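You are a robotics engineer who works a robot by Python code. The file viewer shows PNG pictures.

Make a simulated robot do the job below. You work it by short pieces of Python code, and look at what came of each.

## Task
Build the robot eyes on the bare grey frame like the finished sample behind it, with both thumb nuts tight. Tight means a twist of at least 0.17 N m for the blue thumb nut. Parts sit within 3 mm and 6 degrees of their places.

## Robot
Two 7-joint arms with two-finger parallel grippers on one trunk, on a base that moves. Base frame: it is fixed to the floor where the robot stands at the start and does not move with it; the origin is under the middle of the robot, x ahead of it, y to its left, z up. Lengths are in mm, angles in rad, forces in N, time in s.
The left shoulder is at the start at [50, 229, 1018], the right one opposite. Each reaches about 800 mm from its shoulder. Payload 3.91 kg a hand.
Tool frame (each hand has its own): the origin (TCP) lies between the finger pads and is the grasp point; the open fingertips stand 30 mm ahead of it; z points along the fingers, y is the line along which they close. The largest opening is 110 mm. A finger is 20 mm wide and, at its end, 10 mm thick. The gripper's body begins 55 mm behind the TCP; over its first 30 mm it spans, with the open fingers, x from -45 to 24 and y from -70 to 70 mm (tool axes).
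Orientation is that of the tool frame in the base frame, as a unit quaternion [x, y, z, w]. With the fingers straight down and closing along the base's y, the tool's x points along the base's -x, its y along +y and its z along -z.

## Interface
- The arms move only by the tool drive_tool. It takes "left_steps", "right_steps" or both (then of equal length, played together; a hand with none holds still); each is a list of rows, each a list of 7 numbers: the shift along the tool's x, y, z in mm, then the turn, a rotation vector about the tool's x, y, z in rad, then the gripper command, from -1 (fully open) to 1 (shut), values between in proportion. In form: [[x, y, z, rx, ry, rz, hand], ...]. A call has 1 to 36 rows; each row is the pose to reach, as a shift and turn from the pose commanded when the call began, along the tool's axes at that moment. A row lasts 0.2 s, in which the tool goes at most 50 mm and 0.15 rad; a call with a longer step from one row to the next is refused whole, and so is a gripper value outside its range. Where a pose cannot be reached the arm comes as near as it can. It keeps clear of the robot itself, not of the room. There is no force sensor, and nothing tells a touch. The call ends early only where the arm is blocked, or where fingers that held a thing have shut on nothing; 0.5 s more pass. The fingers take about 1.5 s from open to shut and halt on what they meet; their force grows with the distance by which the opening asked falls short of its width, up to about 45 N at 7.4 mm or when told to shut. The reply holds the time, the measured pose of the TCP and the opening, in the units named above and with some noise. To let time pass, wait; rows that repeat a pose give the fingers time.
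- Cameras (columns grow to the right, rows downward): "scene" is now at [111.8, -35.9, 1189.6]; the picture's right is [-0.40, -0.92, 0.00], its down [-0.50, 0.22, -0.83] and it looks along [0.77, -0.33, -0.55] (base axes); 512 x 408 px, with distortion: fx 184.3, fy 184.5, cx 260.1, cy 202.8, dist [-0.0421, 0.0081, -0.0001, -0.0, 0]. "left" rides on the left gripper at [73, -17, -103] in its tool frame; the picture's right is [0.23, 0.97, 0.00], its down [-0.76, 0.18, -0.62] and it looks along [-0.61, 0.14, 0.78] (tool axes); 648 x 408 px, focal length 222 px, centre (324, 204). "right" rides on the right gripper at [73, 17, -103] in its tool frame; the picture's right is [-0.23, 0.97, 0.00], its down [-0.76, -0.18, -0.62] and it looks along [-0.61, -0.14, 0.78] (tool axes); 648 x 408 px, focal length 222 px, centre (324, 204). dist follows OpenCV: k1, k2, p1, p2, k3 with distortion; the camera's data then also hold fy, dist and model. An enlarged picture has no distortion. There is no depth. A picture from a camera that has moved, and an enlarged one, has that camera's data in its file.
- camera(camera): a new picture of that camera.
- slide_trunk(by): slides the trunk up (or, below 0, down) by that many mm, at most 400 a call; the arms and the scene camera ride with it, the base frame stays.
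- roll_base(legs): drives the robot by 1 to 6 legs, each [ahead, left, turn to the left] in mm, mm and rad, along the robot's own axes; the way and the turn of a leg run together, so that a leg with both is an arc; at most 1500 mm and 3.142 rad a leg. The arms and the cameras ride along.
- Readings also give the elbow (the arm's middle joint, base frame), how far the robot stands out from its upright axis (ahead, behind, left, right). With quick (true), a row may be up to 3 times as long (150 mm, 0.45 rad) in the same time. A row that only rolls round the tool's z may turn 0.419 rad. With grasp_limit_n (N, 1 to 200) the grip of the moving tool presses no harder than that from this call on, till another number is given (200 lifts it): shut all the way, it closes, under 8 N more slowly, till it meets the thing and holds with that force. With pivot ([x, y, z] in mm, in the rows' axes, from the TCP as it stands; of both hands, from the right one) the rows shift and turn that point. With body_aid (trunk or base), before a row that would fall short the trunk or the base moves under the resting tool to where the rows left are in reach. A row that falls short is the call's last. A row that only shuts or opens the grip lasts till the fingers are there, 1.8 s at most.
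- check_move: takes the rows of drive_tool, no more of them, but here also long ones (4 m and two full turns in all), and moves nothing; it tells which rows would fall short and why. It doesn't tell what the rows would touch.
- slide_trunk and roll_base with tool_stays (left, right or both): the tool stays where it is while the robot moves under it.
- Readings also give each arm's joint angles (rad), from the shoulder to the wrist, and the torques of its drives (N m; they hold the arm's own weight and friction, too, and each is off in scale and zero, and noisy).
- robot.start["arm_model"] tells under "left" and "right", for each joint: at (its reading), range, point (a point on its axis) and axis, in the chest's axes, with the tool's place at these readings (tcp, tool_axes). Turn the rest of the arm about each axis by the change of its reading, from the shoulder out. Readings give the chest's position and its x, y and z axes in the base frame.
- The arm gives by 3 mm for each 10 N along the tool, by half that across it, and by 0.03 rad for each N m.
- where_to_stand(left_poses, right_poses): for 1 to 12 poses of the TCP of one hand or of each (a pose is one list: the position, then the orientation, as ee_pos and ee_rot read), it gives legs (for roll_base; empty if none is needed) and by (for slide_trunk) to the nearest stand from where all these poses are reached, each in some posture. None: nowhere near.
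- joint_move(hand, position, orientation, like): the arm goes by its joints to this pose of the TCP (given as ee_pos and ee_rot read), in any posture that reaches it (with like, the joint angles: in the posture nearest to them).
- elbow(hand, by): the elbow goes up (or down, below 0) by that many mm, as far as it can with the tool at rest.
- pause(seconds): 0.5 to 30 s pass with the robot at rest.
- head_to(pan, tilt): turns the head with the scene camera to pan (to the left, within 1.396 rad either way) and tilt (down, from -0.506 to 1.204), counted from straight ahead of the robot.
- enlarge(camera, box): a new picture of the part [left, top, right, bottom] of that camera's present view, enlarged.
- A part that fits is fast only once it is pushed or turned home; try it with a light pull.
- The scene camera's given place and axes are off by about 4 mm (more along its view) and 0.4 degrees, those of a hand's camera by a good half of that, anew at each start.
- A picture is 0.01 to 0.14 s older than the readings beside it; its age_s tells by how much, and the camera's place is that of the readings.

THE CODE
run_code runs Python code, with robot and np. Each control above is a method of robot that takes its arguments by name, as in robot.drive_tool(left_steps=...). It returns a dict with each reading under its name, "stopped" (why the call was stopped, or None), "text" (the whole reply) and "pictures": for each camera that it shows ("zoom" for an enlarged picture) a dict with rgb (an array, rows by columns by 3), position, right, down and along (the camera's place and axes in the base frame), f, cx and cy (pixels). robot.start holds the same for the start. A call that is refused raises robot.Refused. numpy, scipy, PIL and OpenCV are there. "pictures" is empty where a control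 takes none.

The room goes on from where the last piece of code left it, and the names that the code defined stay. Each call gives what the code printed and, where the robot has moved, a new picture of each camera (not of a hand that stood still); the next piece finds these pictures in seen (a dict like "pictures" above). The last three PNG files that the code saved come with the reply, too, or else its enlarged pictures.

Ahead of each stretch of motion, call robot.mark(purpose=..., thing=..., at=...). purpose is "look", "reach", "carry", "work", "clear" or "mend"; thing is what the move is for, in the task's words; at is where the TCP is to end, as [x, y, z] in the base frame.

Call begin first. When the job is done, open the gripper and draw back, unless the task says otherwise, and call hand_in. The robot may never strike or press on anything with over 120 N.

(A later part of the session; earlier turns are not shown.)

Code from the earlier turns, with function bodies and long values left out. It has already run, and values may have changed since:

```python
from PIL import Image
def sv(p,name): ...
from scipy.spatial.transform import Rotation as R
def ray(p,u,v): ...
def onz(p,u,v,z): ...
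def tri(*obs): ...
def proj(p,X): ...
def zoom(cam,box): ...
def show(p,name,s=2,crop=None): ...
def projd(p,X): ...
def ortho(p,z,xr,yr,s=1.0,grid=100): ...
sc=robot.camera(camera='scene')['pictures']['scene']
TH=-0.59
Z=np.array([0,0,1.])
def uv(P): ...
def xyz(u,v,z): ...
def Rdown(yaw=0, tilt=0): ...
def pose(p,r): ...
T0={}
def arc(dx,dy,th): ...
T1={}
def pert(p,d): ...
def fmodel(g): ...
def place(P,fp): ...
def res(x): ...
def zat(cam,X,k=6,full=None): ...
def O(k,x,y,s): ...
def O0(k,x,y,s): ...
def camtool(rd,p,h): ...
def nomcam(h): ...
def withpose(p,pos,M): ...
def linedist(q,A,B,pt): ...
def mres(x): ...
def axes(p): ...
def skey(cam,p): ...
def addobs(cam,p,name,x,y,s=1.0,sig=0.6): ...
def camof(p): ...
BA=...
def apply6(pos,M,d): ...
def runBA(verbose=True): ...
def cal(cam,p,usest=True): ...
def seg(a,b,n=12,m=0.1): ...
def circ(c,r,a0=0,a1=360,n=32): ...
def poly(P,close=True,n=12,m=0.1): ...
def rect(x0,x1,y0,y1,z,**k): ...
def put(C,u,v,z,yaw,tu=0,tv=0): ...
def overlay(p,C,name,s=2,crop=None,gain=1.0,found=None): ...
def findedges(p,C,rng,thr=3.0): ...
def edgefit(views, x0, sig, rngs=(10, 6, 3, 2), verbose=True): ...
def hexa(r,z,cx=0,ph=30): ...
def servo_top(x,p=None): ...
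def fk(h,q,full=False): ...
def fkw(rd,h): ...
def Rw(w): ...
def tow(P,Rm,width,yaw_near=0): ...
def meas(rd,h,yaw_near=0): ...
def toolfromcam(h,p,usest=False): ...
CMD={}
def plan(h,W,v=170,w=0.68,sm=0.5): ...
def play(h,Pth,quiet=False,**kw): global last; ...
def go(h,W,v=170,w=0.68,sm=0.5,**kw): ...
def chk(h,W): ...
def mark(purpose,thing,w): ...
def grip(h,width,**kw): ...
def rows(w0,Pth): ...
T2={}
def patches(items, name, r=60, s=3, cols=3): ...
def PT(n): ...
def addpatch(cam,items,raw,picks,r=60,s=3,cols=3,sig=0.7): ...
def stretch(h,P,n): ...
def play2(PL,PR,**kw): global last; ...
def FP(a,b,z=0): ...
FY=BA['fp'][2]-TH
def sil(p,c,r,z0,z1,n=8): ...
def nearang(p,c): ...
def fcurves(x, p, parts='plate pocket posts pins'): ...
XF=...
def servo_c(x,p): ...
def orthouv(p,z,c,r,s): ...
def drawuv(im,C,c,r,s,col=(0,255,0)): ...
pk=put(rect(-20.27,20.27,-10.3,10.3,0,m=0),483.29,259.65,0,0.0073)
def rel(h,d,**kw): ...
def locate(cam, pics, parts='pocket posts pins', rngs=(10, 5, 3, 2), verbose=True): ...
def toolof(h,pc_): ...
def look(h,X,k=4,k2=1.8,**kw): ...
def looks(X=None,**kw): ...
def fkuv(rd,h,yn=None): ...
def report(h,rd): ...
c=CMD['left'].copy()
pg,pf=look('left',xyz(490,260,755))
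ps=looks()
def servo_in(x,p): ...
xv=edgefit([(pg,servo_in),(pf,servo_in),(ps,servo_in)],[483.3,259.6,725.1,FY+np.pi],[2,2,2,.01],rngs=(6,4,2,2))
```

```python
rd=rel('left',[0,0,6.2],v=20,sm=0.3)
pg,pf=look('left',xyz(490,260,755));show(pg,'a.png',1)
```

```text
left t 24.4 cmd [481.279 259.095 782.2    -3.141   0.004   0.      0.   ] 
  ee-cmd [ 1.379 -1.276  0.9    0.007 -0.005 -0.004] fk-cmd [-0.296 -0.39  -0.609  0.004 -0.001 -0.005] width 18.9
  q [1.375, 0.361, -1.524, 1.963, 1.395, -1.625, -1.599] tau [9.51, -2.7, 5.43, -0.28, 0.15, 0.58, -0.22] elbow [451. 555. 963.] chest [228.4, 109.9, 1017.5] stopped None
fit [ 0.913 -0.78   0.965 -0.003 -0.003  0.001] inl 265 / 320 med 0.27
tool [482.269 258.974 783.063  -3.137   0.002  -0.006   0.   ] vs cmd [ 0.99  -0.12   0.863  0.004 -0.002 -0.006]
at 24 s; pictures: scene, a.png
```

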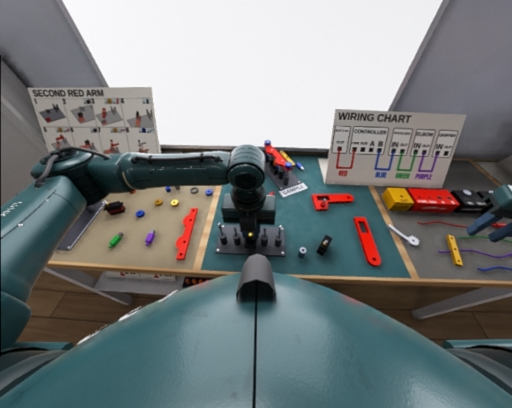

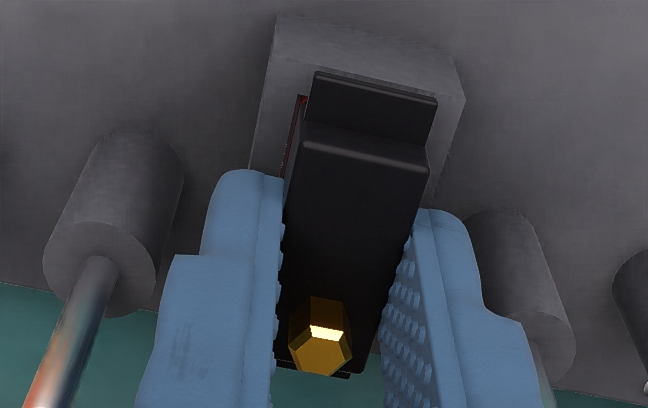

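```python
e1,e2=uv(PT('seye1')),uv(PT('seye2'));so=(e1+e2)/2;syaw=np.arctan2(e2[1]-e1[1],e2[0]-e1[0])-np.pi/2
print(so,syaw,np.linalg.norm(e1-e2))
def sloc(P): return R.from_euler('z',-syaw).apply(uv(P)-[so[0],so[1],0])
for k in('spin1','spin2','spin3','snut','sscr','sscr2'): print(k,sloc(PT(k)))
p=cal('left',T1['ls1'])
def servo_full(z): return rect(-10,30,-10,10,z+36,m=0)+rect(-17,37,-9.5,9.5,z+30,m=0)+hexa(4.03,z+45)
C=put(servo_full(725.1)+rect(-15.3,35.3,-15.3,15.3,747.2,m=0)+[circ([0,0,773.2],9)],so[0],so[1],0,syaw)
overlay(p,C,'a.png',2,gain=1.8)
o=FP(0,0);overlay(pg,put(servo_full(726.4),o[0]-0.2,o[1]-0.2,0,FY),'b.png',1.5,gain=1.6)
```

```text
[773.422 192.145 800.557] -1.072930012965207 71.82045421492984
spin1 [ 41.296 -36.243 781.389]
spin2 [ 41.169  -0.693 781.303]
spin3 [ 41.609  35.789 780.973]
snut [  0.036 -71.783 812.164]
sscr [-25.243 -84.788 726.074]
sscr2 [-24.95   84.956 725.841]
at 24 s; pictures: a.png, b.png
```

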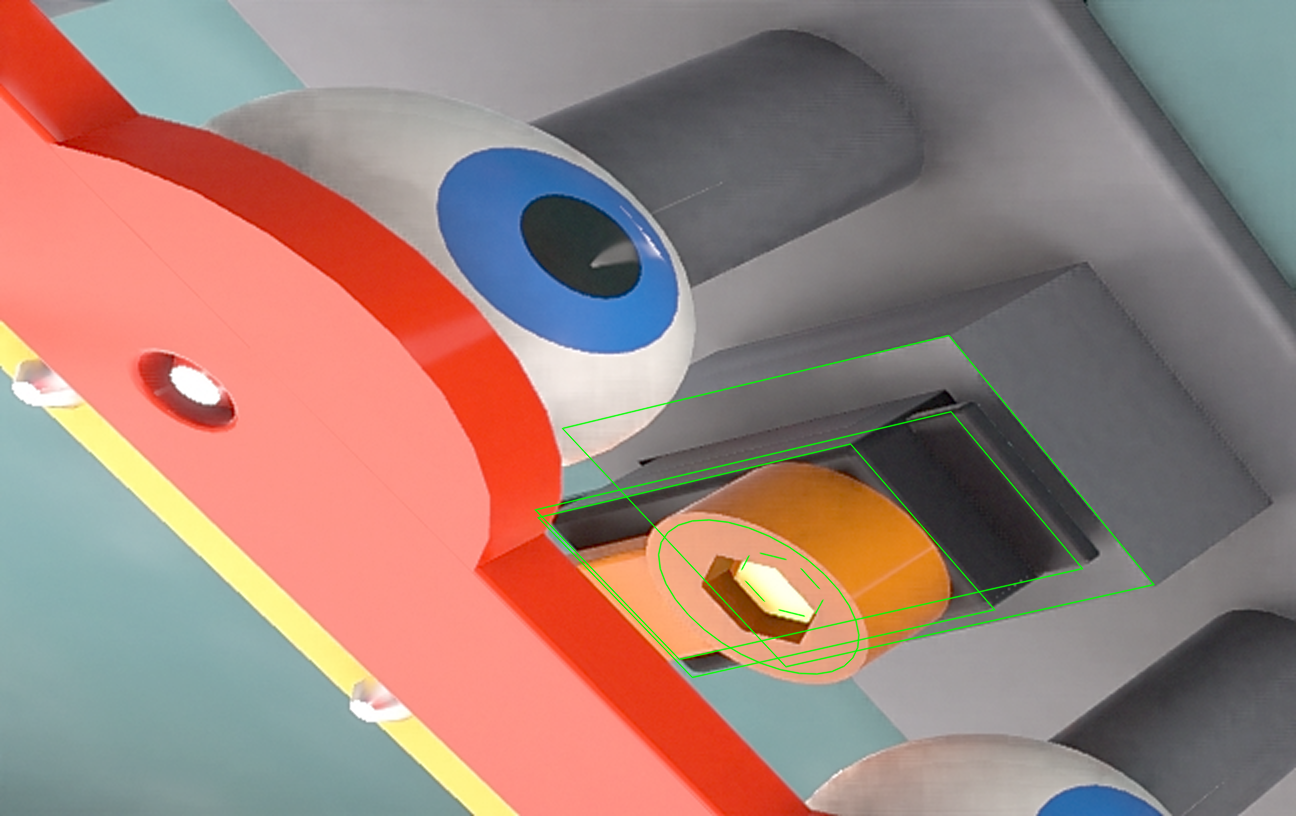

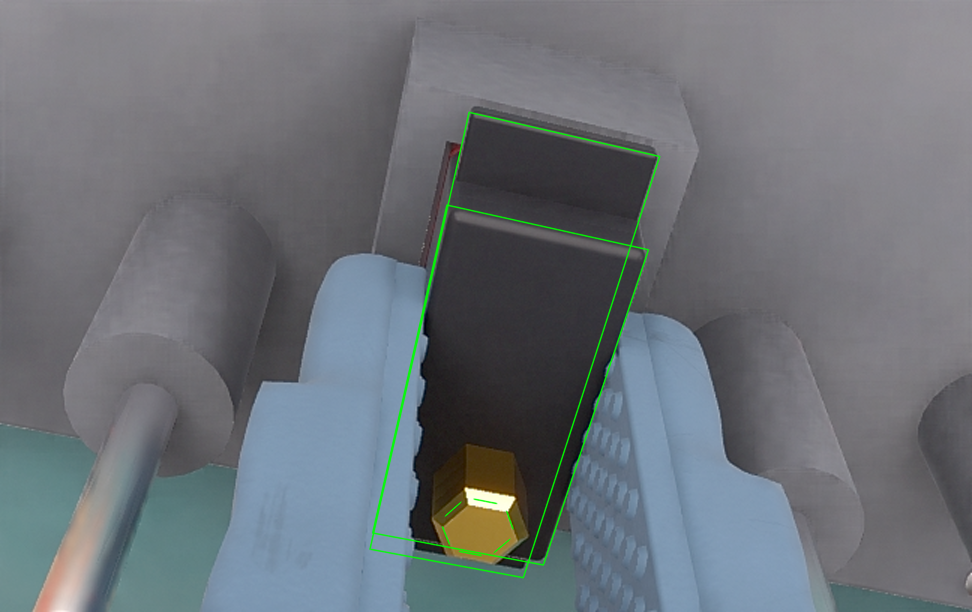

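```python
rd=rel('left',[0,0.2,-8.0],v=20,sm=0.3)
pg,pf=look('left',xyz(490,260,755))
bd=zoom('scene',[20,75,190,210]);show(bd,'a.png',2.2)
```

```text
left t 25.5 cmd [481.279 259.295 774.2    -3.141   0.004   0.      0.   ] 
  ee-cmd [ 0.322  0.103  8.     0.005 -0.002 -0.001] fk-cmd [ 1.271 -0.97   8.123  0.005 -0.001 -0.002] width 18.9
  q [1.37, 0.361, -1.524, 1.957, 1.391, -1.621, -1.604] tau [5.17, -2.76, 2.3, -1.93, -0.36, 1.39, -0.3] elbow [451. 557. 962.] chest [228.4, 109.9, 1019.7] stopped None
fit [ 1.511  0.005 -1.444 -0.002 -0.001 -0.001] inl 275 / 327 med 0.27
tool [482.459 258.965 781.762  -3.139   0.003  -0.005   0.   ] vs cmd [ 1.181 -0.329  7.562  0.002 -0.001 -0.005]
at 26 s; pictures: scene, a.png
```

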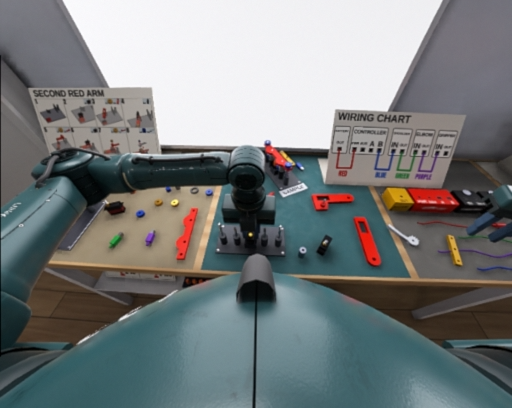

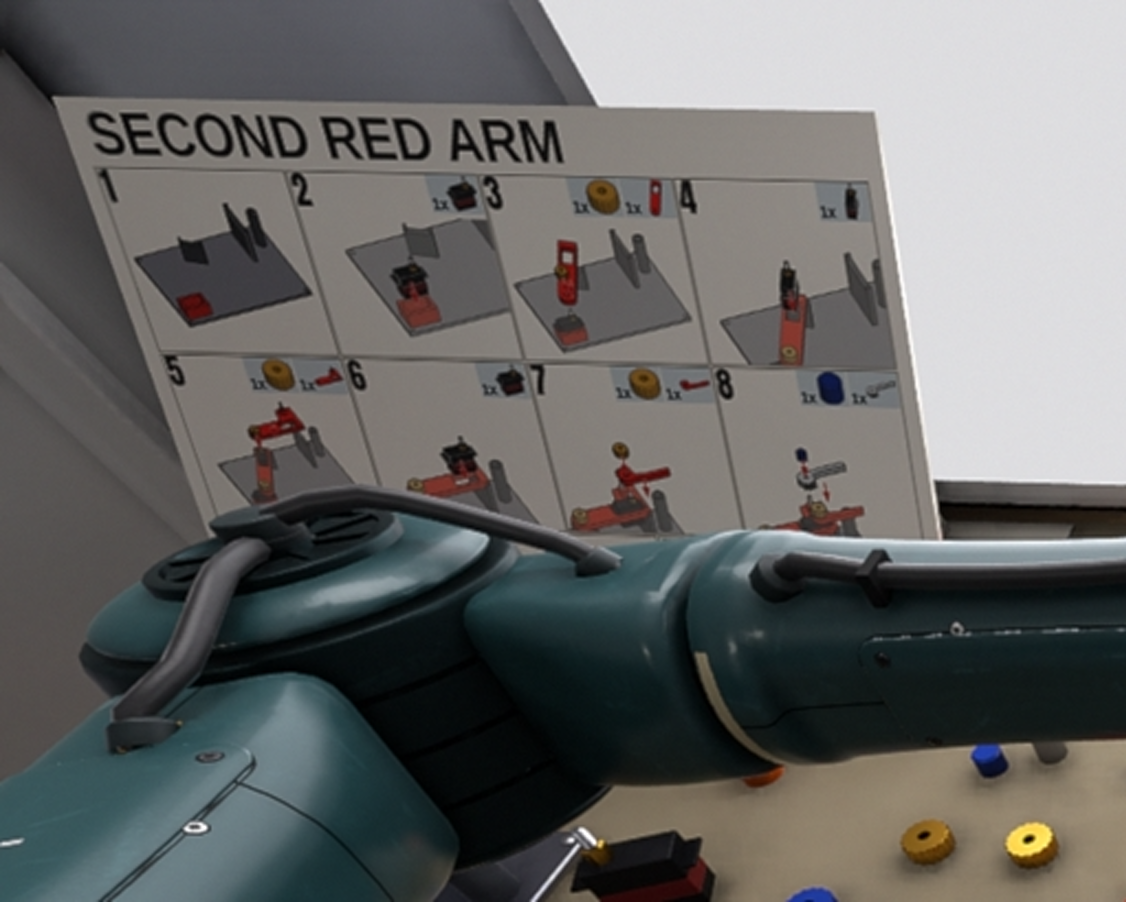

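```python
c0=cal('scene',sc);c1=cal('scene',bd)
for a,b in(((164.4,138.3),(875,112)),((87.2,134.8),(54,97))):
    X,e=tri((c0,*a),(c1,b[0]/2.2,b[1]/2.2));print(uv(X),e)
print('bottom',uv(onz(cal('left',T1['lC']),1060/1.8,363/1.8,720)),uv(onz(cal('scene',T1['sL']),345/2.2,225/2.2,720)))
# other kit's stand
print(uv(tri((cal('scene',T1['sL']),451/2.2,325/2.2),(cal('left',{**T1['lA'],'f':222.,'cx':324.,'cy':204.}),638,127))[0]))
def horn_c(x,p):
    # x: u,v,z,yaw,tu,tv,hub r,hub h,hex r,lever half w,lever len,lever h
    c=xyz(x[0],x[1],0);na=nearang(p,c)-np.degrees(TH+x[3])
    C=[circ([0,0,x[7]],x[6],n=40)]+hexa(x[8],x[7])+[seg((14,s*x[9],x[11]),(x[10],s*x[9],x[11])) for s in(1,-1)]+[seg((x[10],-x[9],x[11]),(x[10],x[9],x[11]),8)]
    return put(C,*x[:6])+sil(p,c,x[6],x[2]+1,x[2]+x[7]-1)
va=[(cal('left',T2['horn']),horn_c),(cal('left',T1['lB']),horn_c)]
XH=edgefit(va,[648.2,686.7,720,1.368,0,0,10,12,5.5,5,46,5],[1,1,0,.05,0,0,1,1,1,1,2,1],rngs=(8,5,3,2))
overlay(va[0][0],horn_c(XH,va[0][0]),'a.png',2,crop=(220,110,560,340))
```

```text
[845.493 590.084 983.825] [1.63, 1.63]
[811.814 966.997 995.197] [0.04, 0.04]
bottom [702.397 591.982 720.   ] [ 699.516 1008.912  720.   ]
[555.47  770.273 788.439]
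fit [648.756 686.605 720.      1.354   0.      0.      9.934  11.161   5.293   5.759  42.357   5.332] inl 214 / 237 med 0.25
at 26 s; pictures: a.png
```

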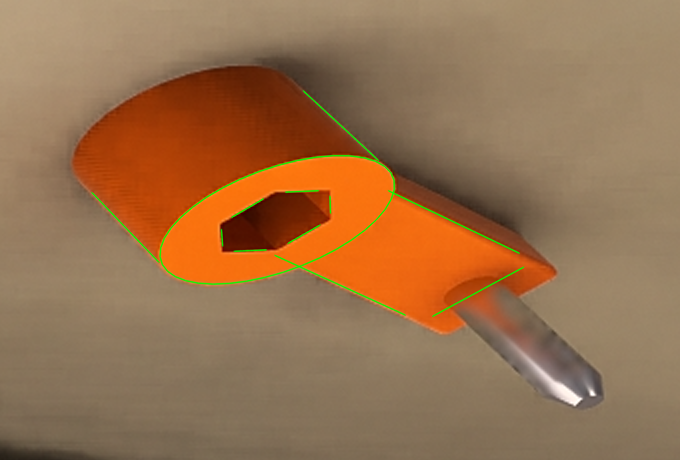

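```python
c=CMD['left'].copy();hy=1.36-np.pi
mark('clear','servo',[481.5,259.5,865])
rd=go('left',[[c[0],c[1],779.5,c[3],0.004,0,27],[c[0],c[1],780.5,c[3],0.004,0,27]],v=[10,3],sm=0.2)
assert rd['left_grip_width']>24
mark('reach','orange horn',[648.7,686.6,752])
rd=go('left',[[c[0],c[1],850,c[3],0.004,0,27],[495,290,872,c[3]+0.1,0.004,0,30],[640,660,850,hy,0,0,36],[648.7,686.6,815,hy,0,0,36],[648.7,686.6,776,hy,0,0,36]],v=[130,200,230,160,80])
full=robot.camera(camera='left')['pictures']['left'];ph=zat('left',xyz(652,703,728),5,full);pc_=cal('left',ph)
XH=edgefit([(pc_,horn_c)],[648.7,686.6,720,1.36,0,0,10,12,5.3,6,46,5],[2,2,0,.05,0,0,.5,0,.5,.5,2,0],rngs=(10,5,3,2))
overlay(pc_,horn_c(XH,pc_),'a.png',2);print(toolof('left',pc_))
```

```text
left t 27.2 cmd [481.279 259.295 780.5    -3.141   0.004   0.     27.   ] 
  ee-cmd [1.375 0.327 0.5   0.005 0.001 0.004] fk-cmd [ 2.272 -0.407  1.916  0.008 -0.     0.003] width 27.2
  q [1.37, 0.367, -1.52, 1.958, 1.393, -1.618, -1.607] tau [8.68, -1.02, 4.43, -0.56, -0.06, 0.11, -0.09] elbow [448. 560. 959.] chest [228.4, 109.5, 1019.1] stopped None
left t 31.5 cmd [648.7   686.6   776.     -1.782   0.      0.     36.   ] 
  ee-cmd [ 2.203 -0.466  0.9    0.003  0.001  0.002] fk-cmd [ 2.442 -0.762  1.496  0.002  0.002  0.003] width 36.4
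  q [1.361, 0.927, -1.377, 1.091, 1.45, -1.532, -1.681] tau [10.32, 1.55, 4.48, -0.49, 0.01, 0.05, -0.17] elbow [348. 698. 979.] chest [227.9, 109.5, 1018.9] stopped None
fit [647.883 686.951 720.      1.347   0.      0.      9.886  12.      5.292   5.96   46.      5.   ] inl 115 / 116 med 0.21
[650.034 686.745 775.824  -1.781   0.001   0.001   0.   ]
at 32 s; pictures: scene, left, a.png
```

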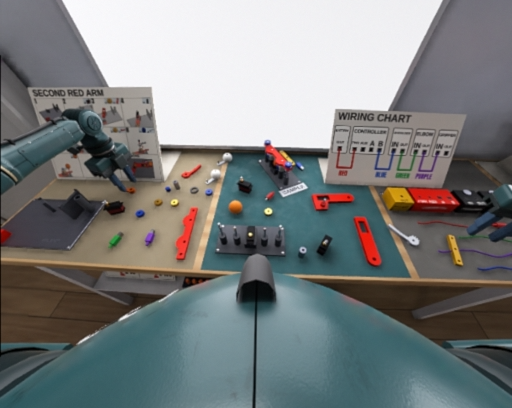

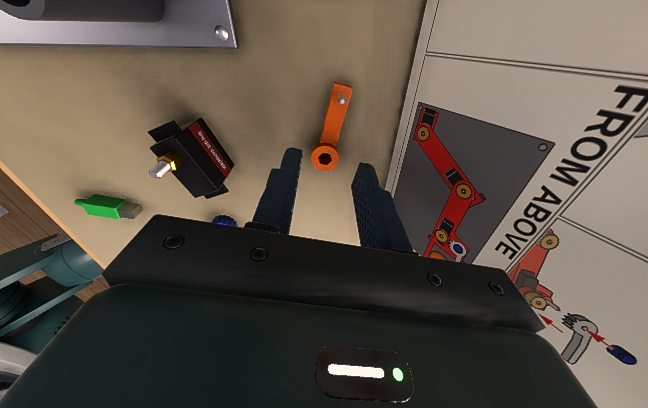

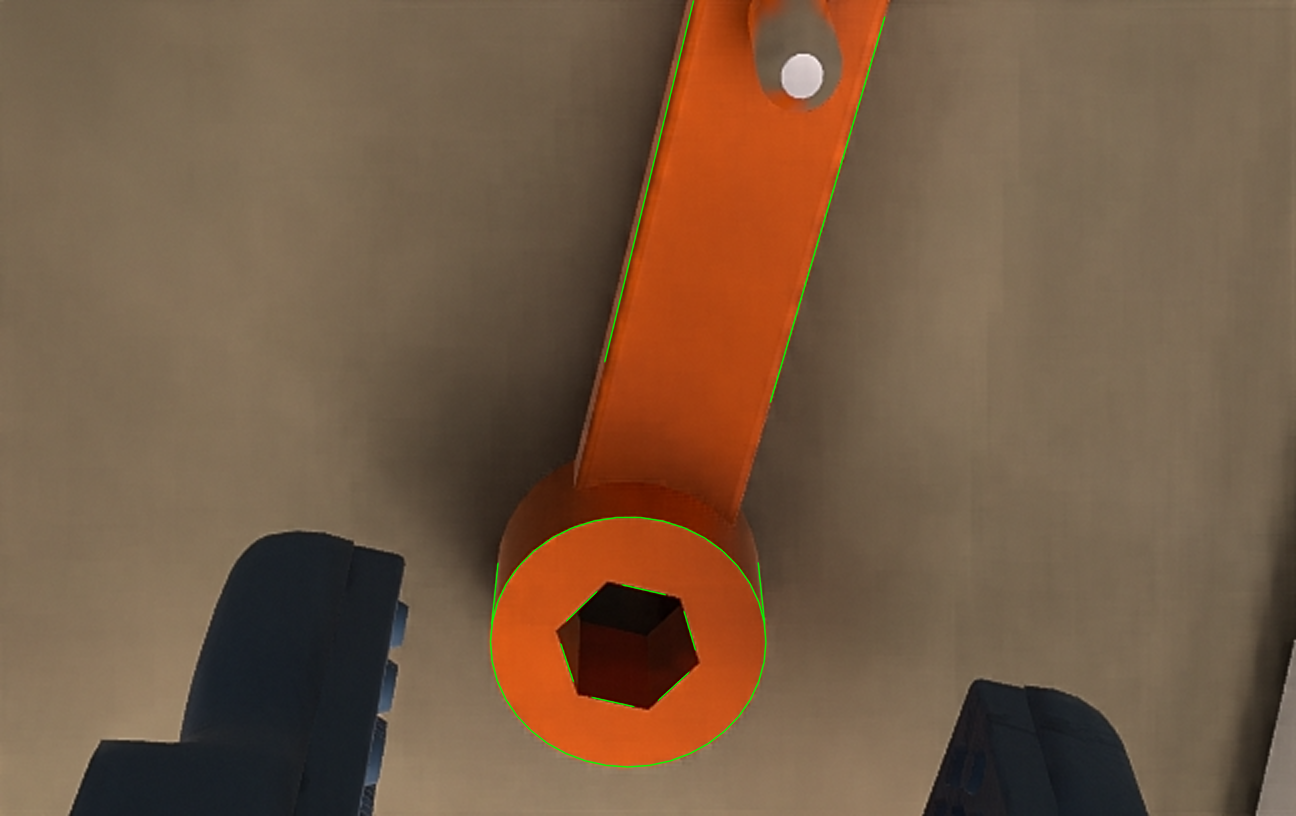

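```python
print('pin',uv(onz(pc_,802/2,76/2,740)),np.linalg.norm(uv(onz(pc_,802/2,76/2,740))[:2]-XH[:2]))
ps=looks();show(ps,'b.png',1.5)
show(zat('scene',xyz(770,160,760)),'c.png',2)
rd=go('left',[[646.9,686.9,765,1.347-np.pi,0,0,36],[646.9,686.9,752.2,1.347-np.pi,0,0,36]],v=45,sm=0.4)
rd=grip('left',0,grasp_limit_n=35)
full=robot.camera(camera='left')['pictures']['left'];ph=zat('left',xyz(652,705,728),3.5,full);pc_=cal('left',ph)
XH=edgefit([(pc_,horn_c)],XH,[2,2,0,.05,0,0,.5,0,.5,.5,2,0],rngs=(10,5,3,2))
overlay(pc_,horn_c(XH,pc_),'a.png',1.5);th=toolof('left',pc_);print(th)
def intool(tw,x):
    Rt=Rw(tw);Ro=R.from_euler('z',TH)*R.from_rotvec([x[4],x[5],0])*R.from_euler('z',x[3])
    return Rt.inv().apply(xyz(*x[:3])-xyz(*tw[:3])),Rt.inv()*Ro
def fromtool(tw,g,yn=0):
    Rt=Rw(tw);P=uv(xyz(*tw[:3])+Rt.apply(g[0]));Ro=R.from_euler('z',-TH)*Rt*g[1];z=Ro.apply([0,0,1.]);ax=np.cross([0,0,1.],z);n=np.linalg.norm(ax)
    rv=ax/n*np.arcsin(n) if n>1e-9 else np.zeros(3);y=(R.from_rotvec(rv).inv()*Ro).as_rotvec()[2]
    return np.r_[P,yn+(y-yn+np.pi)%(2*np.pi)-np.pi,rv[:2]]
def toolfor(x,g,yn,width=0):
    Ro=R.from_euler('z',TH)*R.from_rotvec([x[4],x[5],0])*R.from_euler('z',x[3]);Rt=Ro*g[1].inv()
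    return tow(xyz(*x[:3])-Rt.apply(g[0]),Rt,width,yn)
GH=intool(th,XH);print(GH[0])
```

```text
pin [657.026 727.507 740.   ] 41.57339478220643
fit [-0.161 -0.15   0.11   0.     0.     0.   ] inl 213 / 255 med 0.26
left t 32.8 cmd [646.9   686.9   752.2    -1.795   0.      0.     36.   ] 
  ee-cmd [-0.572 -1.302 -0.1   -0.001  0.003  0.003] fk-cmd [ 0.236 -1.291  1.334 -0.002  0.002  0.003] width 36.4
  q [1.312, 0.93, -1.377, 1.096, 1.443, -1.485, -1.696] tau [10.31, 1.67, 4.18, -0.87, 0.02, 0.03, -0.24] elbow [348. 699. 970.] chest [227.9, 109.5, 1018.9] stopped None
left t 34.0 cmd [646.9   686.9   752.2    -1.795   0.      0.      0.   ] 
  ee-cmd [-0.601 -0.719  0.    -0.001  0.003  0.003] fk-cmd [ 0.226 -0.643  1.314 -0.002  0.002  0.002] width 19.6
  q [1.312, 0.93, -1.377, 1.094, 1.443, -1.485, -1.698] tau [10.72, 2.64, 4.15, -1.38, 0.04, 0.01, -0.18] elbow [348. 699. 970.] chest [227.9, 109.5, 1018.9] stopped None
fit [646.581 687.83  720.      1.318   0.      0.      9.874  12.      5.288   5.983  46.764   5.   ] inl 112 / 125 med 0.22
[646.53  687.204 752.239  -1.799   0.002   0.001   0.   ]
[ 0.674 -0.131 32.238]
at 34 s; pictures: scene, left, b.png, c.png, a.png
```

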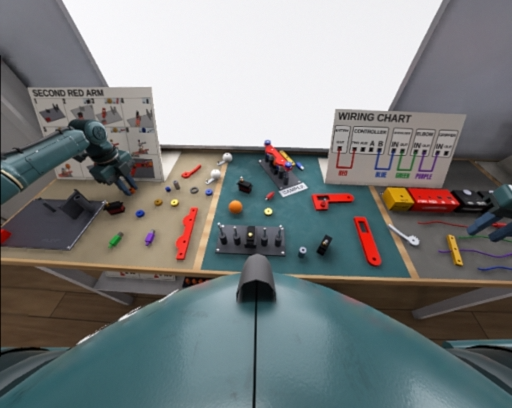

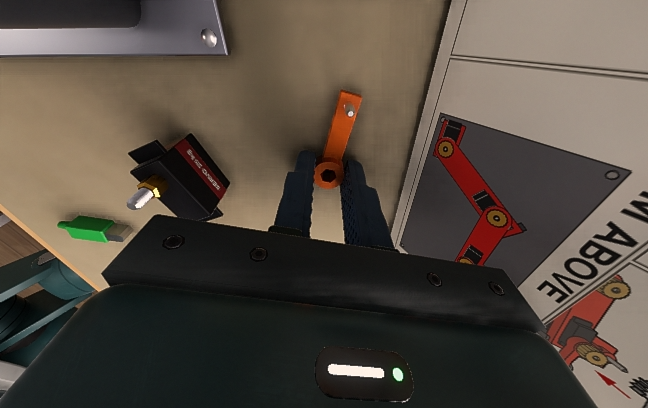

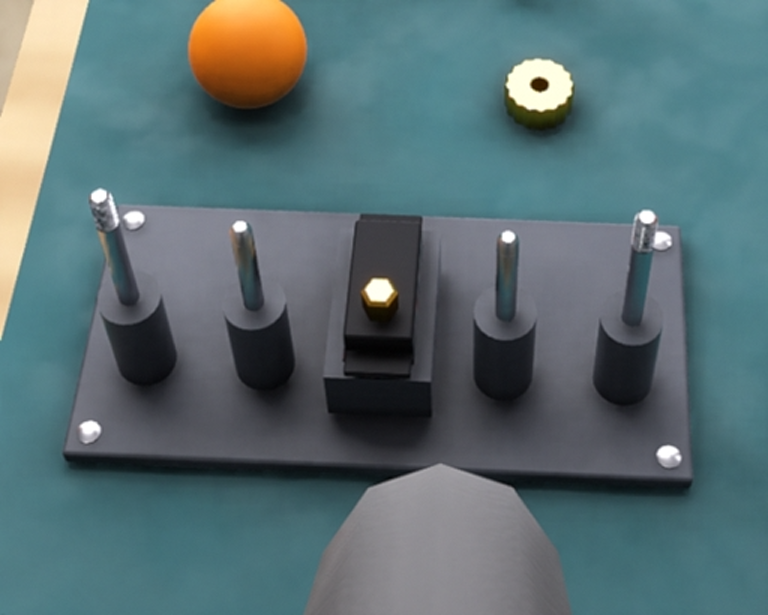

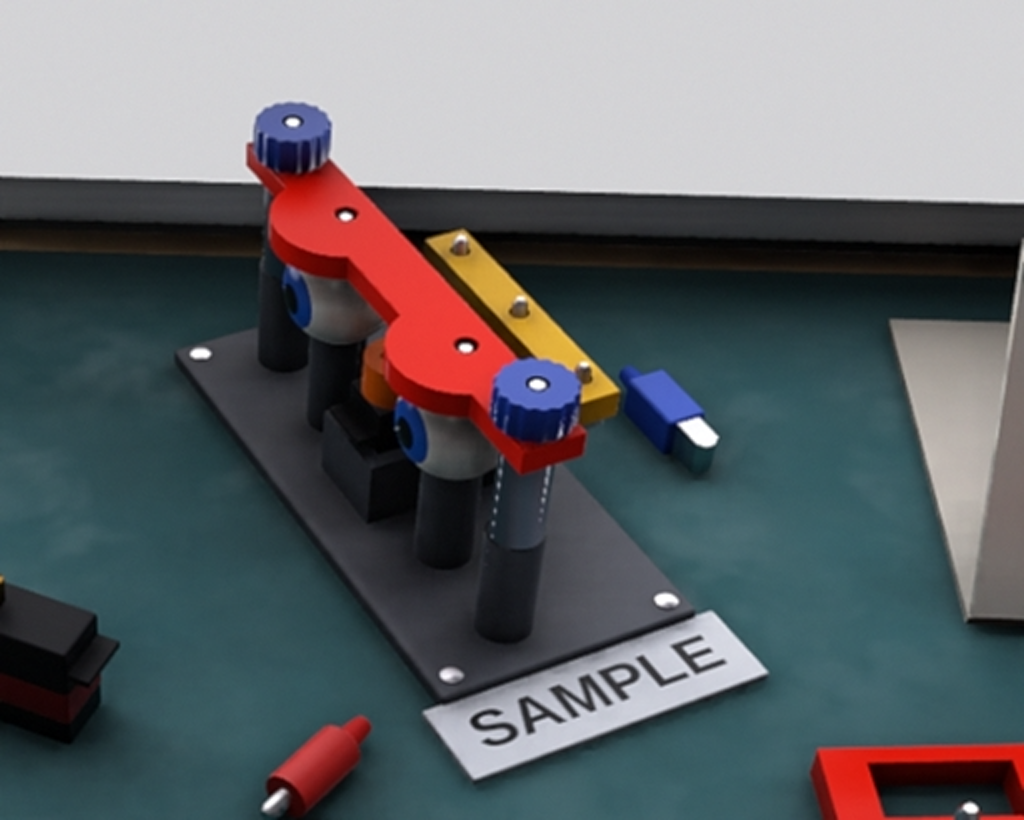

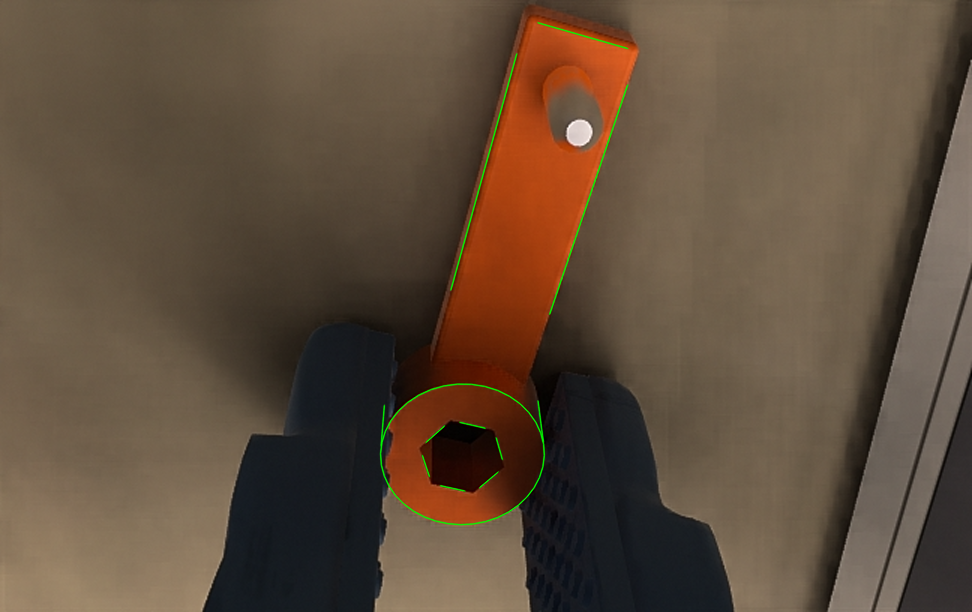

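```python
def shaft_c(x,p): return put(hexa(4.03,0),*x[:4])
FO_=FP(0,0)+[XF[0],XF[1],0];FYY=BA['fp'][2]-TH+XF[3]
def FQ(a,b,z=0): return FO_+R.from_euler('z',FYY).apply([a,b,z])
XS=edgefit([(ps,shaft_c)],[*FQ(0,0,770.4),FYY],[1,1,0,0.05],rngs=(3,2));print(FO_,FYY)
tw=toolfor([*FQ(0,-0.1,774),FYY,0,0],GH,-3.1);print(tw)
c=CMD['left'].copy()
def up(w,dz,du=0,dv=0,dyaw=0): return np.array(w,float)+[du,dv,dz,dyaw,0,0,0]
mark('carry','orange horn',up(tw,-13))
rd=go('left',[up(c,50),up(c,110,-20,-45,-0.15),up(tw,58,2,5),up(tw,14),tw],v=[110,200,230,100,30])
pg,pf=look('left',xyz(490,260,780),3.5);ps=looks()
x0=fromtool(toolof('left',pg),GH);print('pred',x0)
xh=edgefit([(pg,horn_c),(ps,horn_c)],np.r_[x0,XH[6:]],[2,2,2,.05,.01,.01,0,0,0,0,0,0],rngs=(6,4,2,2))
overlay(pg,horn_c(xh,pg),'a.png',1.5);overlay(ps,horn_c(xh,ps),'b.png',3,crop=(130,90,380,290))
```

```text
fit [473.379 259.265 770.4     0.006] inl 33 / 33 med 0.46
[473.304 259.567   0.   ] 0.0072760522030242405
[472.686 259.355 806.239  -3.11    0.002   0.001   0.   ]
left t 38.5 cmd [472.686 259.355 806.239  -3.11    0.002   0.001   0.   ] 
  ee-cmd [ 1.594 -0.887  0.961  0.005 -0.002  0.001] fk-cmd [ 1.204 -0.615  2.183  0.006 -0.001 -0.   ] width 19.6
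  q [1.417, 0.367, -1.487, 2.002, 1.452, -1.655, -1.536] tau [8.27, -0.35, 4.91, -1.27, 0.01, 0.0, -0.17] elbow [452. 559. 974.] chest [227.9, 109.5, 1019.0] stopped None
fit [ 1.009 -0.383 -1.476 -0.003 -0.001  0.   ] inl 362 / 414 med 0.27
tool [474.857 259.518 807.416  -3.106   0.     -0.      0.   ] vs cmd [ 2.171  0.164  1.178  0.004 -0.002 -0.001]
fit [-0.11  -0.139  0.147  0.     0.     0.   ] inl 218 / 260 med 0.25
pred [475.523 259.674 775.179   0.011   0.001  -0.001]
fit [474.698 259.279 774.076   0.012  -0.017   0.012   9.874  12.      5.288   5.983  46.764   5.   ] inl 165 / 212 med 0.32
at 39 s; pictures: scene, left, a.png, b.png
```

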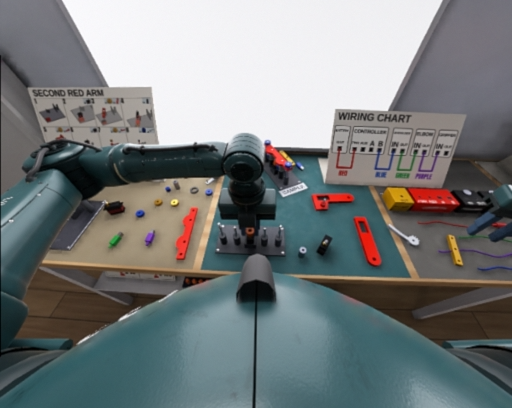

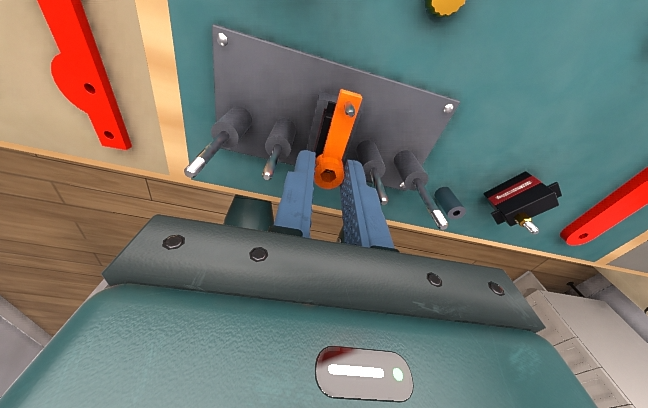

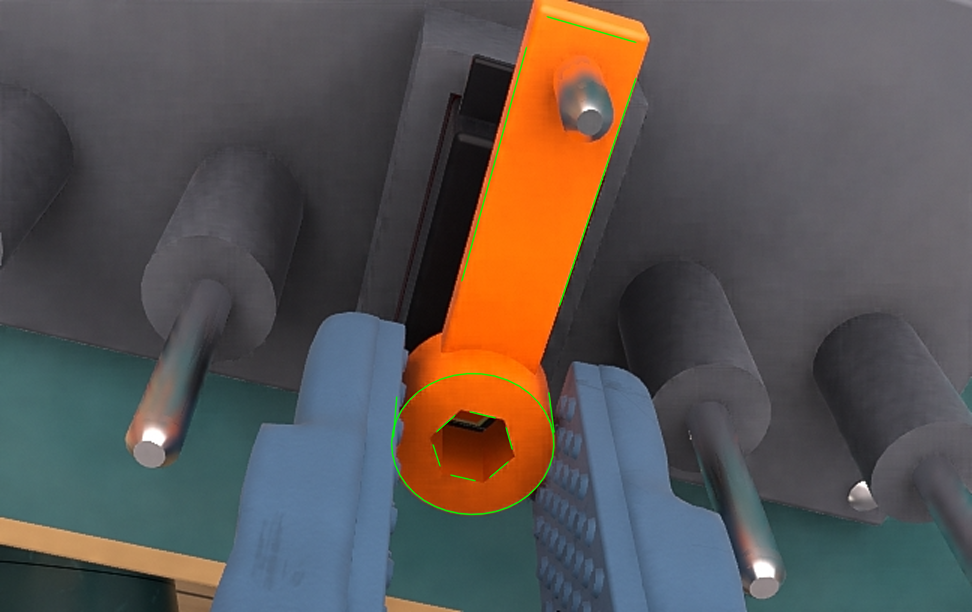

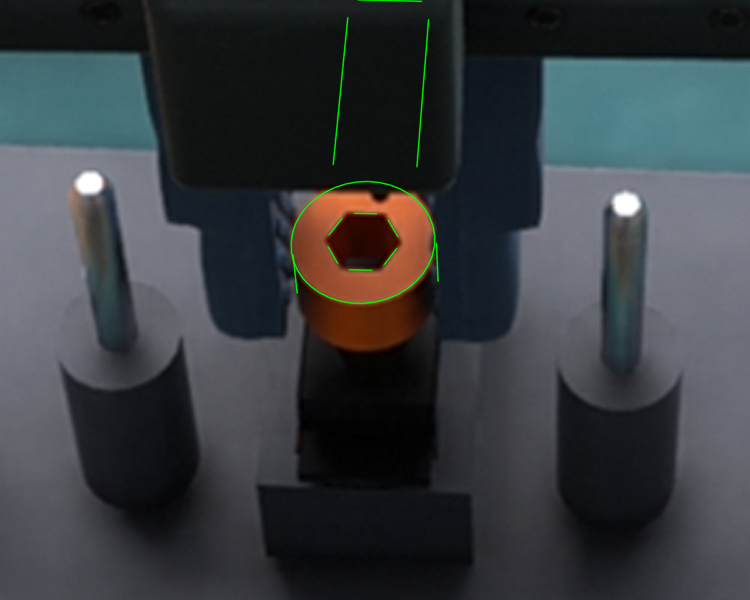

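```python
c=CMD['left'].copy()
rd=go('left',[up(c,-1.8,-1.5,-0.1,-0.004),up(c,-7,-1.6,-0.1,-0.004)],v=8,sm=0.2)
pg,pf=look('left',xyz(490,260,775),3.5);ps=looks()
xh=edgefit([(pg,horn_c),(ps,horn_c)],np.r_[473.3,259.4,767.3,FYY,0,0,XH[6:]],[2,2,2,.05,.003,.003,0,0,0,0,0,0],rngs=(8,4,2,2))
overlay(pg,horn_c(xh,pg),'a.png',1.5);overlay(ps,horn_c(xh,ps),'b.png',3,crop=(130,90,380,290))
```

```text
left t 39.9 cmd [471.086 259.255 799.239  -3.114   0.002   0.001   0.   ] 
  ee-cmd [ 0.476 -0.682  0.661  0.003 -0.002  0.001] fk-cmd [ 0.282  0.622  1.71   0.002 -0.003 -0.001] width 19.6
  q [1.405, 0.372, -1.501, 2.012, 1.433, -1.644, -1.538] tau [8.46, -1.5, 4.69, -1.16, 0.16, 0.05, -0.2] elbow [452. 561. 970.] chest [227.9, 109.5, 1019.0] stopped None
fit [ 0.41   0.507 -0.468 -0.004 -0.001  0.   ] inl 343 / 430 med 0.47
tool [471.912 260.2   799.869  -3.114  -0.      0.001   0.   ] vs cmd [ 0.826  0.946  0.63  -0.001 -0.002 -0.001]
fit [-0.147 -0.123  0.137  0.     0.     0.   ] inl 220 / 246 med 0.25
fit [471.265 259.747 766.244   0.     -0.029   0.039   9.874  12.      5.288   5.983  46.764   5.   ] inl 155 / 216 med 0.44
at 40 s; pictures: scene, left, a.png, b.png
```

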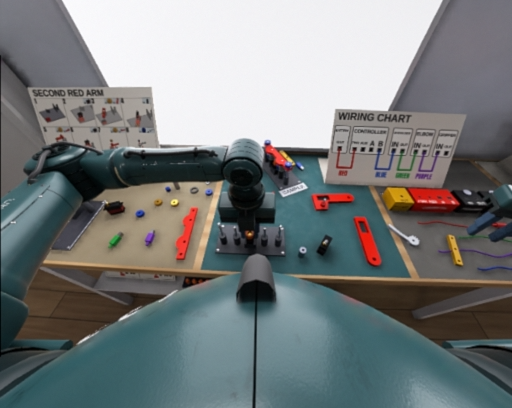

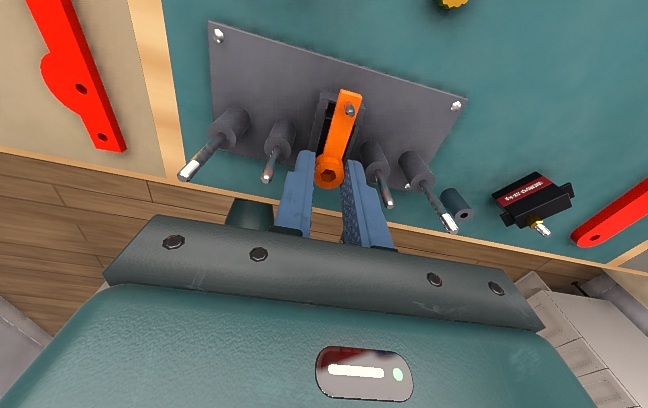

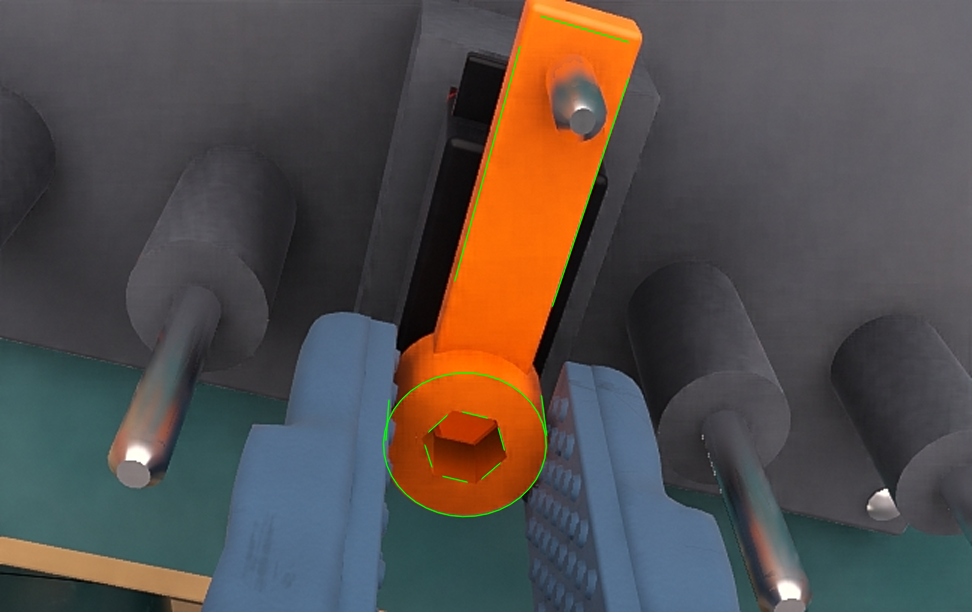

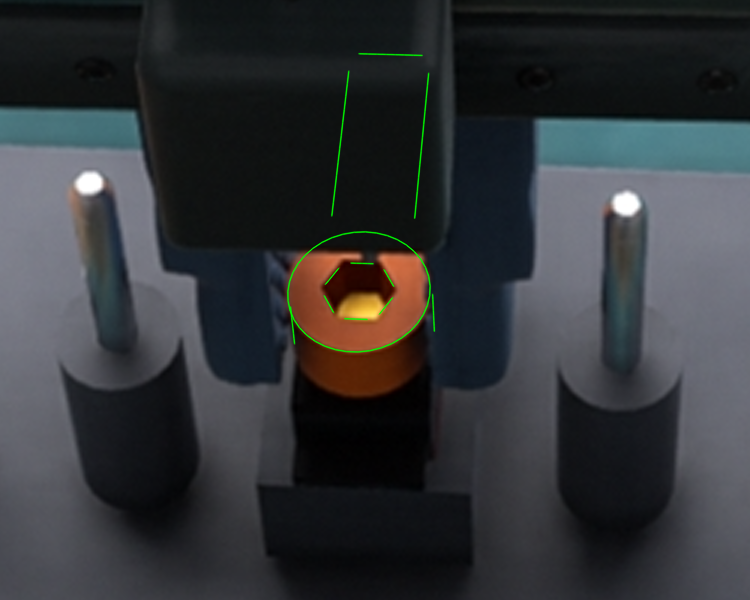

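```python
c=CMD['left'].copy()
mark('work','orange horn',up(c,-6,0.6,-0.6))
rd=go('left',[up(c,-4,0.5,-0.6,0.002),up(c,-11,0.5,-0.6,0.002)],v=12,sm=0.2)
pg,pf=look('left',xyz(490,260,770),3.5);ps=looks()
def horn_s(x,p): return put([circ([0,0,x[7]],x[6],100,260,20)]+hexa(x[8],x[7]),*x[:6])
xh=edgefit([(pg,horn_c),(ps,horn_s)],np.r_[473.3,259.4,761.2,FYY,0,0,XH[6:]],[2,2,2,.05,0,0,0,0,0,0,1,0],rngs=(8,4,2,2))
overlay(pg,horn_c(xh,pg),'a.png',1.5);overlay(ps,horn_s(xh,ps),'b.png',3,crop=(130,90,380,290))
```

```text
left t 41.3 cmd [471.586 258.655 788.239  -3.112   0.002   0.001   0.   ] 
  ee-cmd [-0.776  1.22   5.561 -0.001 -0.005  0.002] fk-cmd [ 0.388  0.341  7.324 -0.002 -0.005  0.003] width 19.6
  q [1.393, 0.372, -1.508, 2.007, 1.417, -1.634, -1.545] tau [5.18, -0.09, 0.94, -1.82, -0.14, 0.01, -0.26] elbow [450. 560. 967.] chest [227.4, 109.7, 1019.2] stopped None
fit [ 0.932 -0.736 -0.455  0.     0.    -0.   ] inl 359 / 430 med 0.27
tool [472.554 259.589 794.416  -3.116  -0.003   0.003   0.   ] vs cmd [ 0.968  0.934  6.177 -0.004 -0.005  0.002]
fit [-0.134 -0.141  0.137  0.     0.     0.   ] inl 222 / 249 med 0.26
fit [472.551 259.401 761.002   0.017   0.      0.      9.874  12.      5.288   5.983  47.122   5.   ] inl 122 / 172 med 0.5
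at 41 s; pictures: scene, left, a.png, b.png
```

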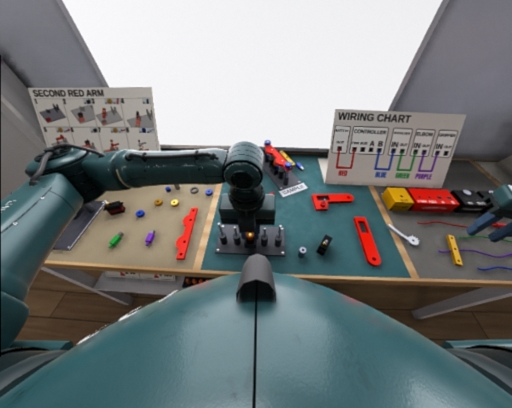

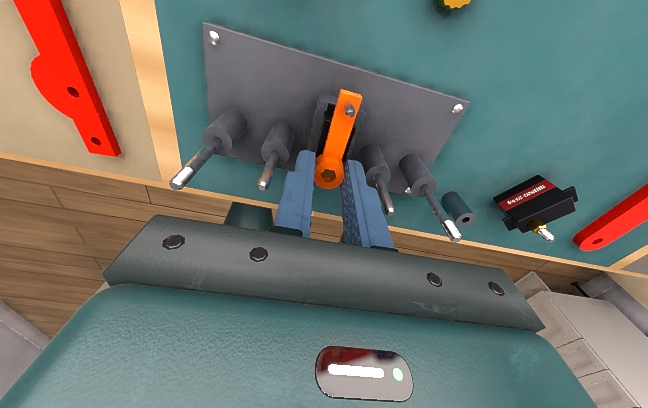

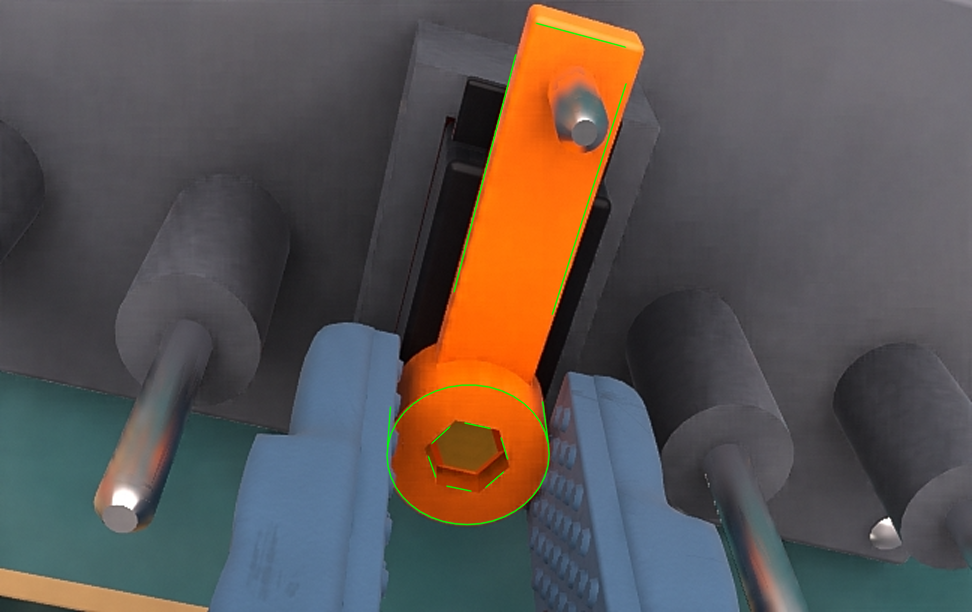

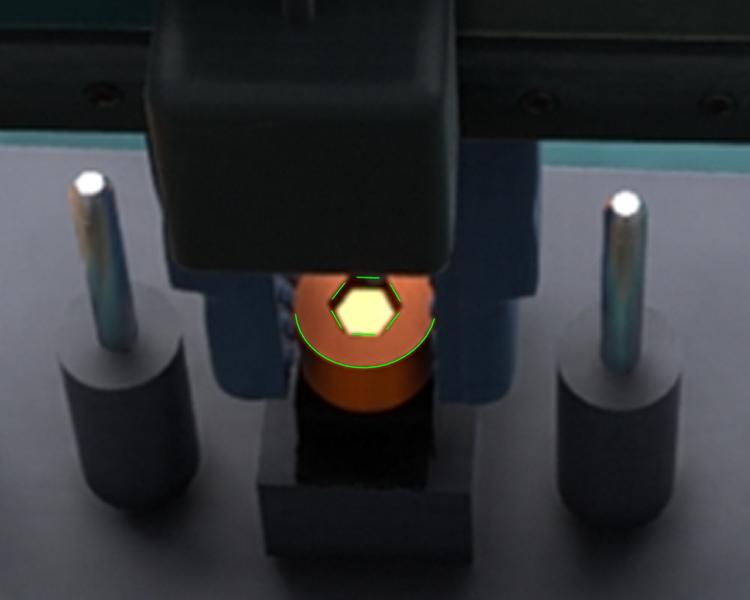

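```python
def sphere_sil(p,c,r,n=48,a0=0,a1=360):
    d=np.array(c)-p['position'];D=np.linalg.norm(d);d/=D;a=np.cross(d,Z);a/=np.linalg.norm(a);b=np.cross(a,d);t=np.radians(np.linspace(a0,a1,n))
    return c-d*r*r/D+r*np.sqrt(1-r*r/D/D)*(np.cos(t)[:,None]*a+np.sin(t)[:,None]*b)
def eye_c(x,p,lever=True):
    # u,v,z,yaw,tu,tv, sphere r, centre h, hole r, hole z, lever hw, lever len, pin dist, pin top
    c=put([np.array([[0,0,x[7]]])],*x[:6])[0][0]
    C=[circ([0,0,x[9]],x[8],n=20)]
    if lever: C+=[seg((22,s*x[10],4.7),(x[11],s*x[10],4.7)) for s in(1,-1)]+[circ([x[12],0,x[13]],1.6,n=14)]
    return put(C,*x[:6])+[sphere_sil(p,c,x[6])]
pa,pb=cal('left',T1['lC']),cal('scene',T1['sServo']);p0=cal('scene',T0['b'])
E1=edgefit([(pa,eye_c),(pb,eye_c),(p0,eye_c)],[735.5,408.5,720,2.524,0,0,15.5,15,3,30,5,46,41.4,19.5],[1,1,0,.05,0,0,1,1,1,1,1,0,1,1],rngs=(5,3,2))
E2=edgefit([(pa,eye_c),(p0,eye_c)],np.r_[837.3,383.9,720,2.311,0,0,E1[6:]],[2,2,0,.05]+[0]*10,rngs=(5,3,2))
overlay(pa,eye_c(E1,pa)+eye_c(E2,pa),'a.png',3,crop=(30,70,300,400))
print('back edge',uv(onz(pa,80/1.8,712/1.8,720)))
# finger profile
p=withpose(T1['lf1'],*apply6(*nomcam('left'),BA['mount']['left']))
for xy in((830,55),(790,62),(655,215),(620,223),(540,220),(420,345),(355,408),(100,655)):
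    o,d=ray(p,xy[0]/2,xy[1]/2);print(xy,o+d*(9-o[0])/d[0])
def grasp_at(c,yaw,tilt,depth,width):
    w=np.array([0,0,0,yaw,tilt,0,width],float);w[:3]=uv(xyz(*c)-Rw(w).apply([0,0,depth]));return w
g1=grasp_at([E1[0],E1[1],720+E1[7]],0.157,0,24,46);g2=grasp_at([E2[0],E2[1],720+E1[7]],-0.12,0.45,25,46)
t1=toolfor([*FQ(0,36,761.2),FYY,0,0],intool(g1,E1),-2.3);t2=toolfor([*FQ(0,-36,761.2),FYY,0,0],intool(g2,E2),-2.3);print(g1,g2,t1,t2,sep='\n')
chk('left',[up(CMD['left'],70),up(g1,70),g1,up(g1,110),up(t1,70),t1,up(t1,60),up(g2,60),g2,up(g2,100,-20),up(t2,70),t2])
```

```text
fit [736.528 408.553 720.      2.526   0.      0.     18.003  14.4     2.814  29.377   5.955  46.     41.418  18.935] inl 306 / 328 med 0.24
fit [839.008 383.913 720.      2.318   0.      0.     18.003  14.4     2.814  29.377   5.955  46.     41.418  18.935] inl 206 / 215 med 0.24
back edge [901.618 357.32  720.   ]
(830, 55) [  9.    -62.985  31.565]
(790, 62) [  9.    -64.915  29.153]
(655, 215) [  9.    -64.746   5.31 ]
(620, 223) [  9.    -66.077   3.619]
(540, 220) [  9.    -69.962   2.191]
(420, 345) [  9.   -69.74 -12.32]
(355, 408) [  9.    -69.822 -18.636]
(100, 655) [  9.    -70.084 -38.347]
[736.528 408.553 758.4     0.157   0.      0.     46.   ]
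[828.212 385.215 756.911  -0.12    0.45    0.     46.   ]
[473.042 295.566 799.6    -2.362  -0.      0.      0.   ]
[481.807 230.663 798.111  -2.431   0.45    0.      0.   ]
21 every row is in reach
at 41 s; pictures: scene, a.png
```

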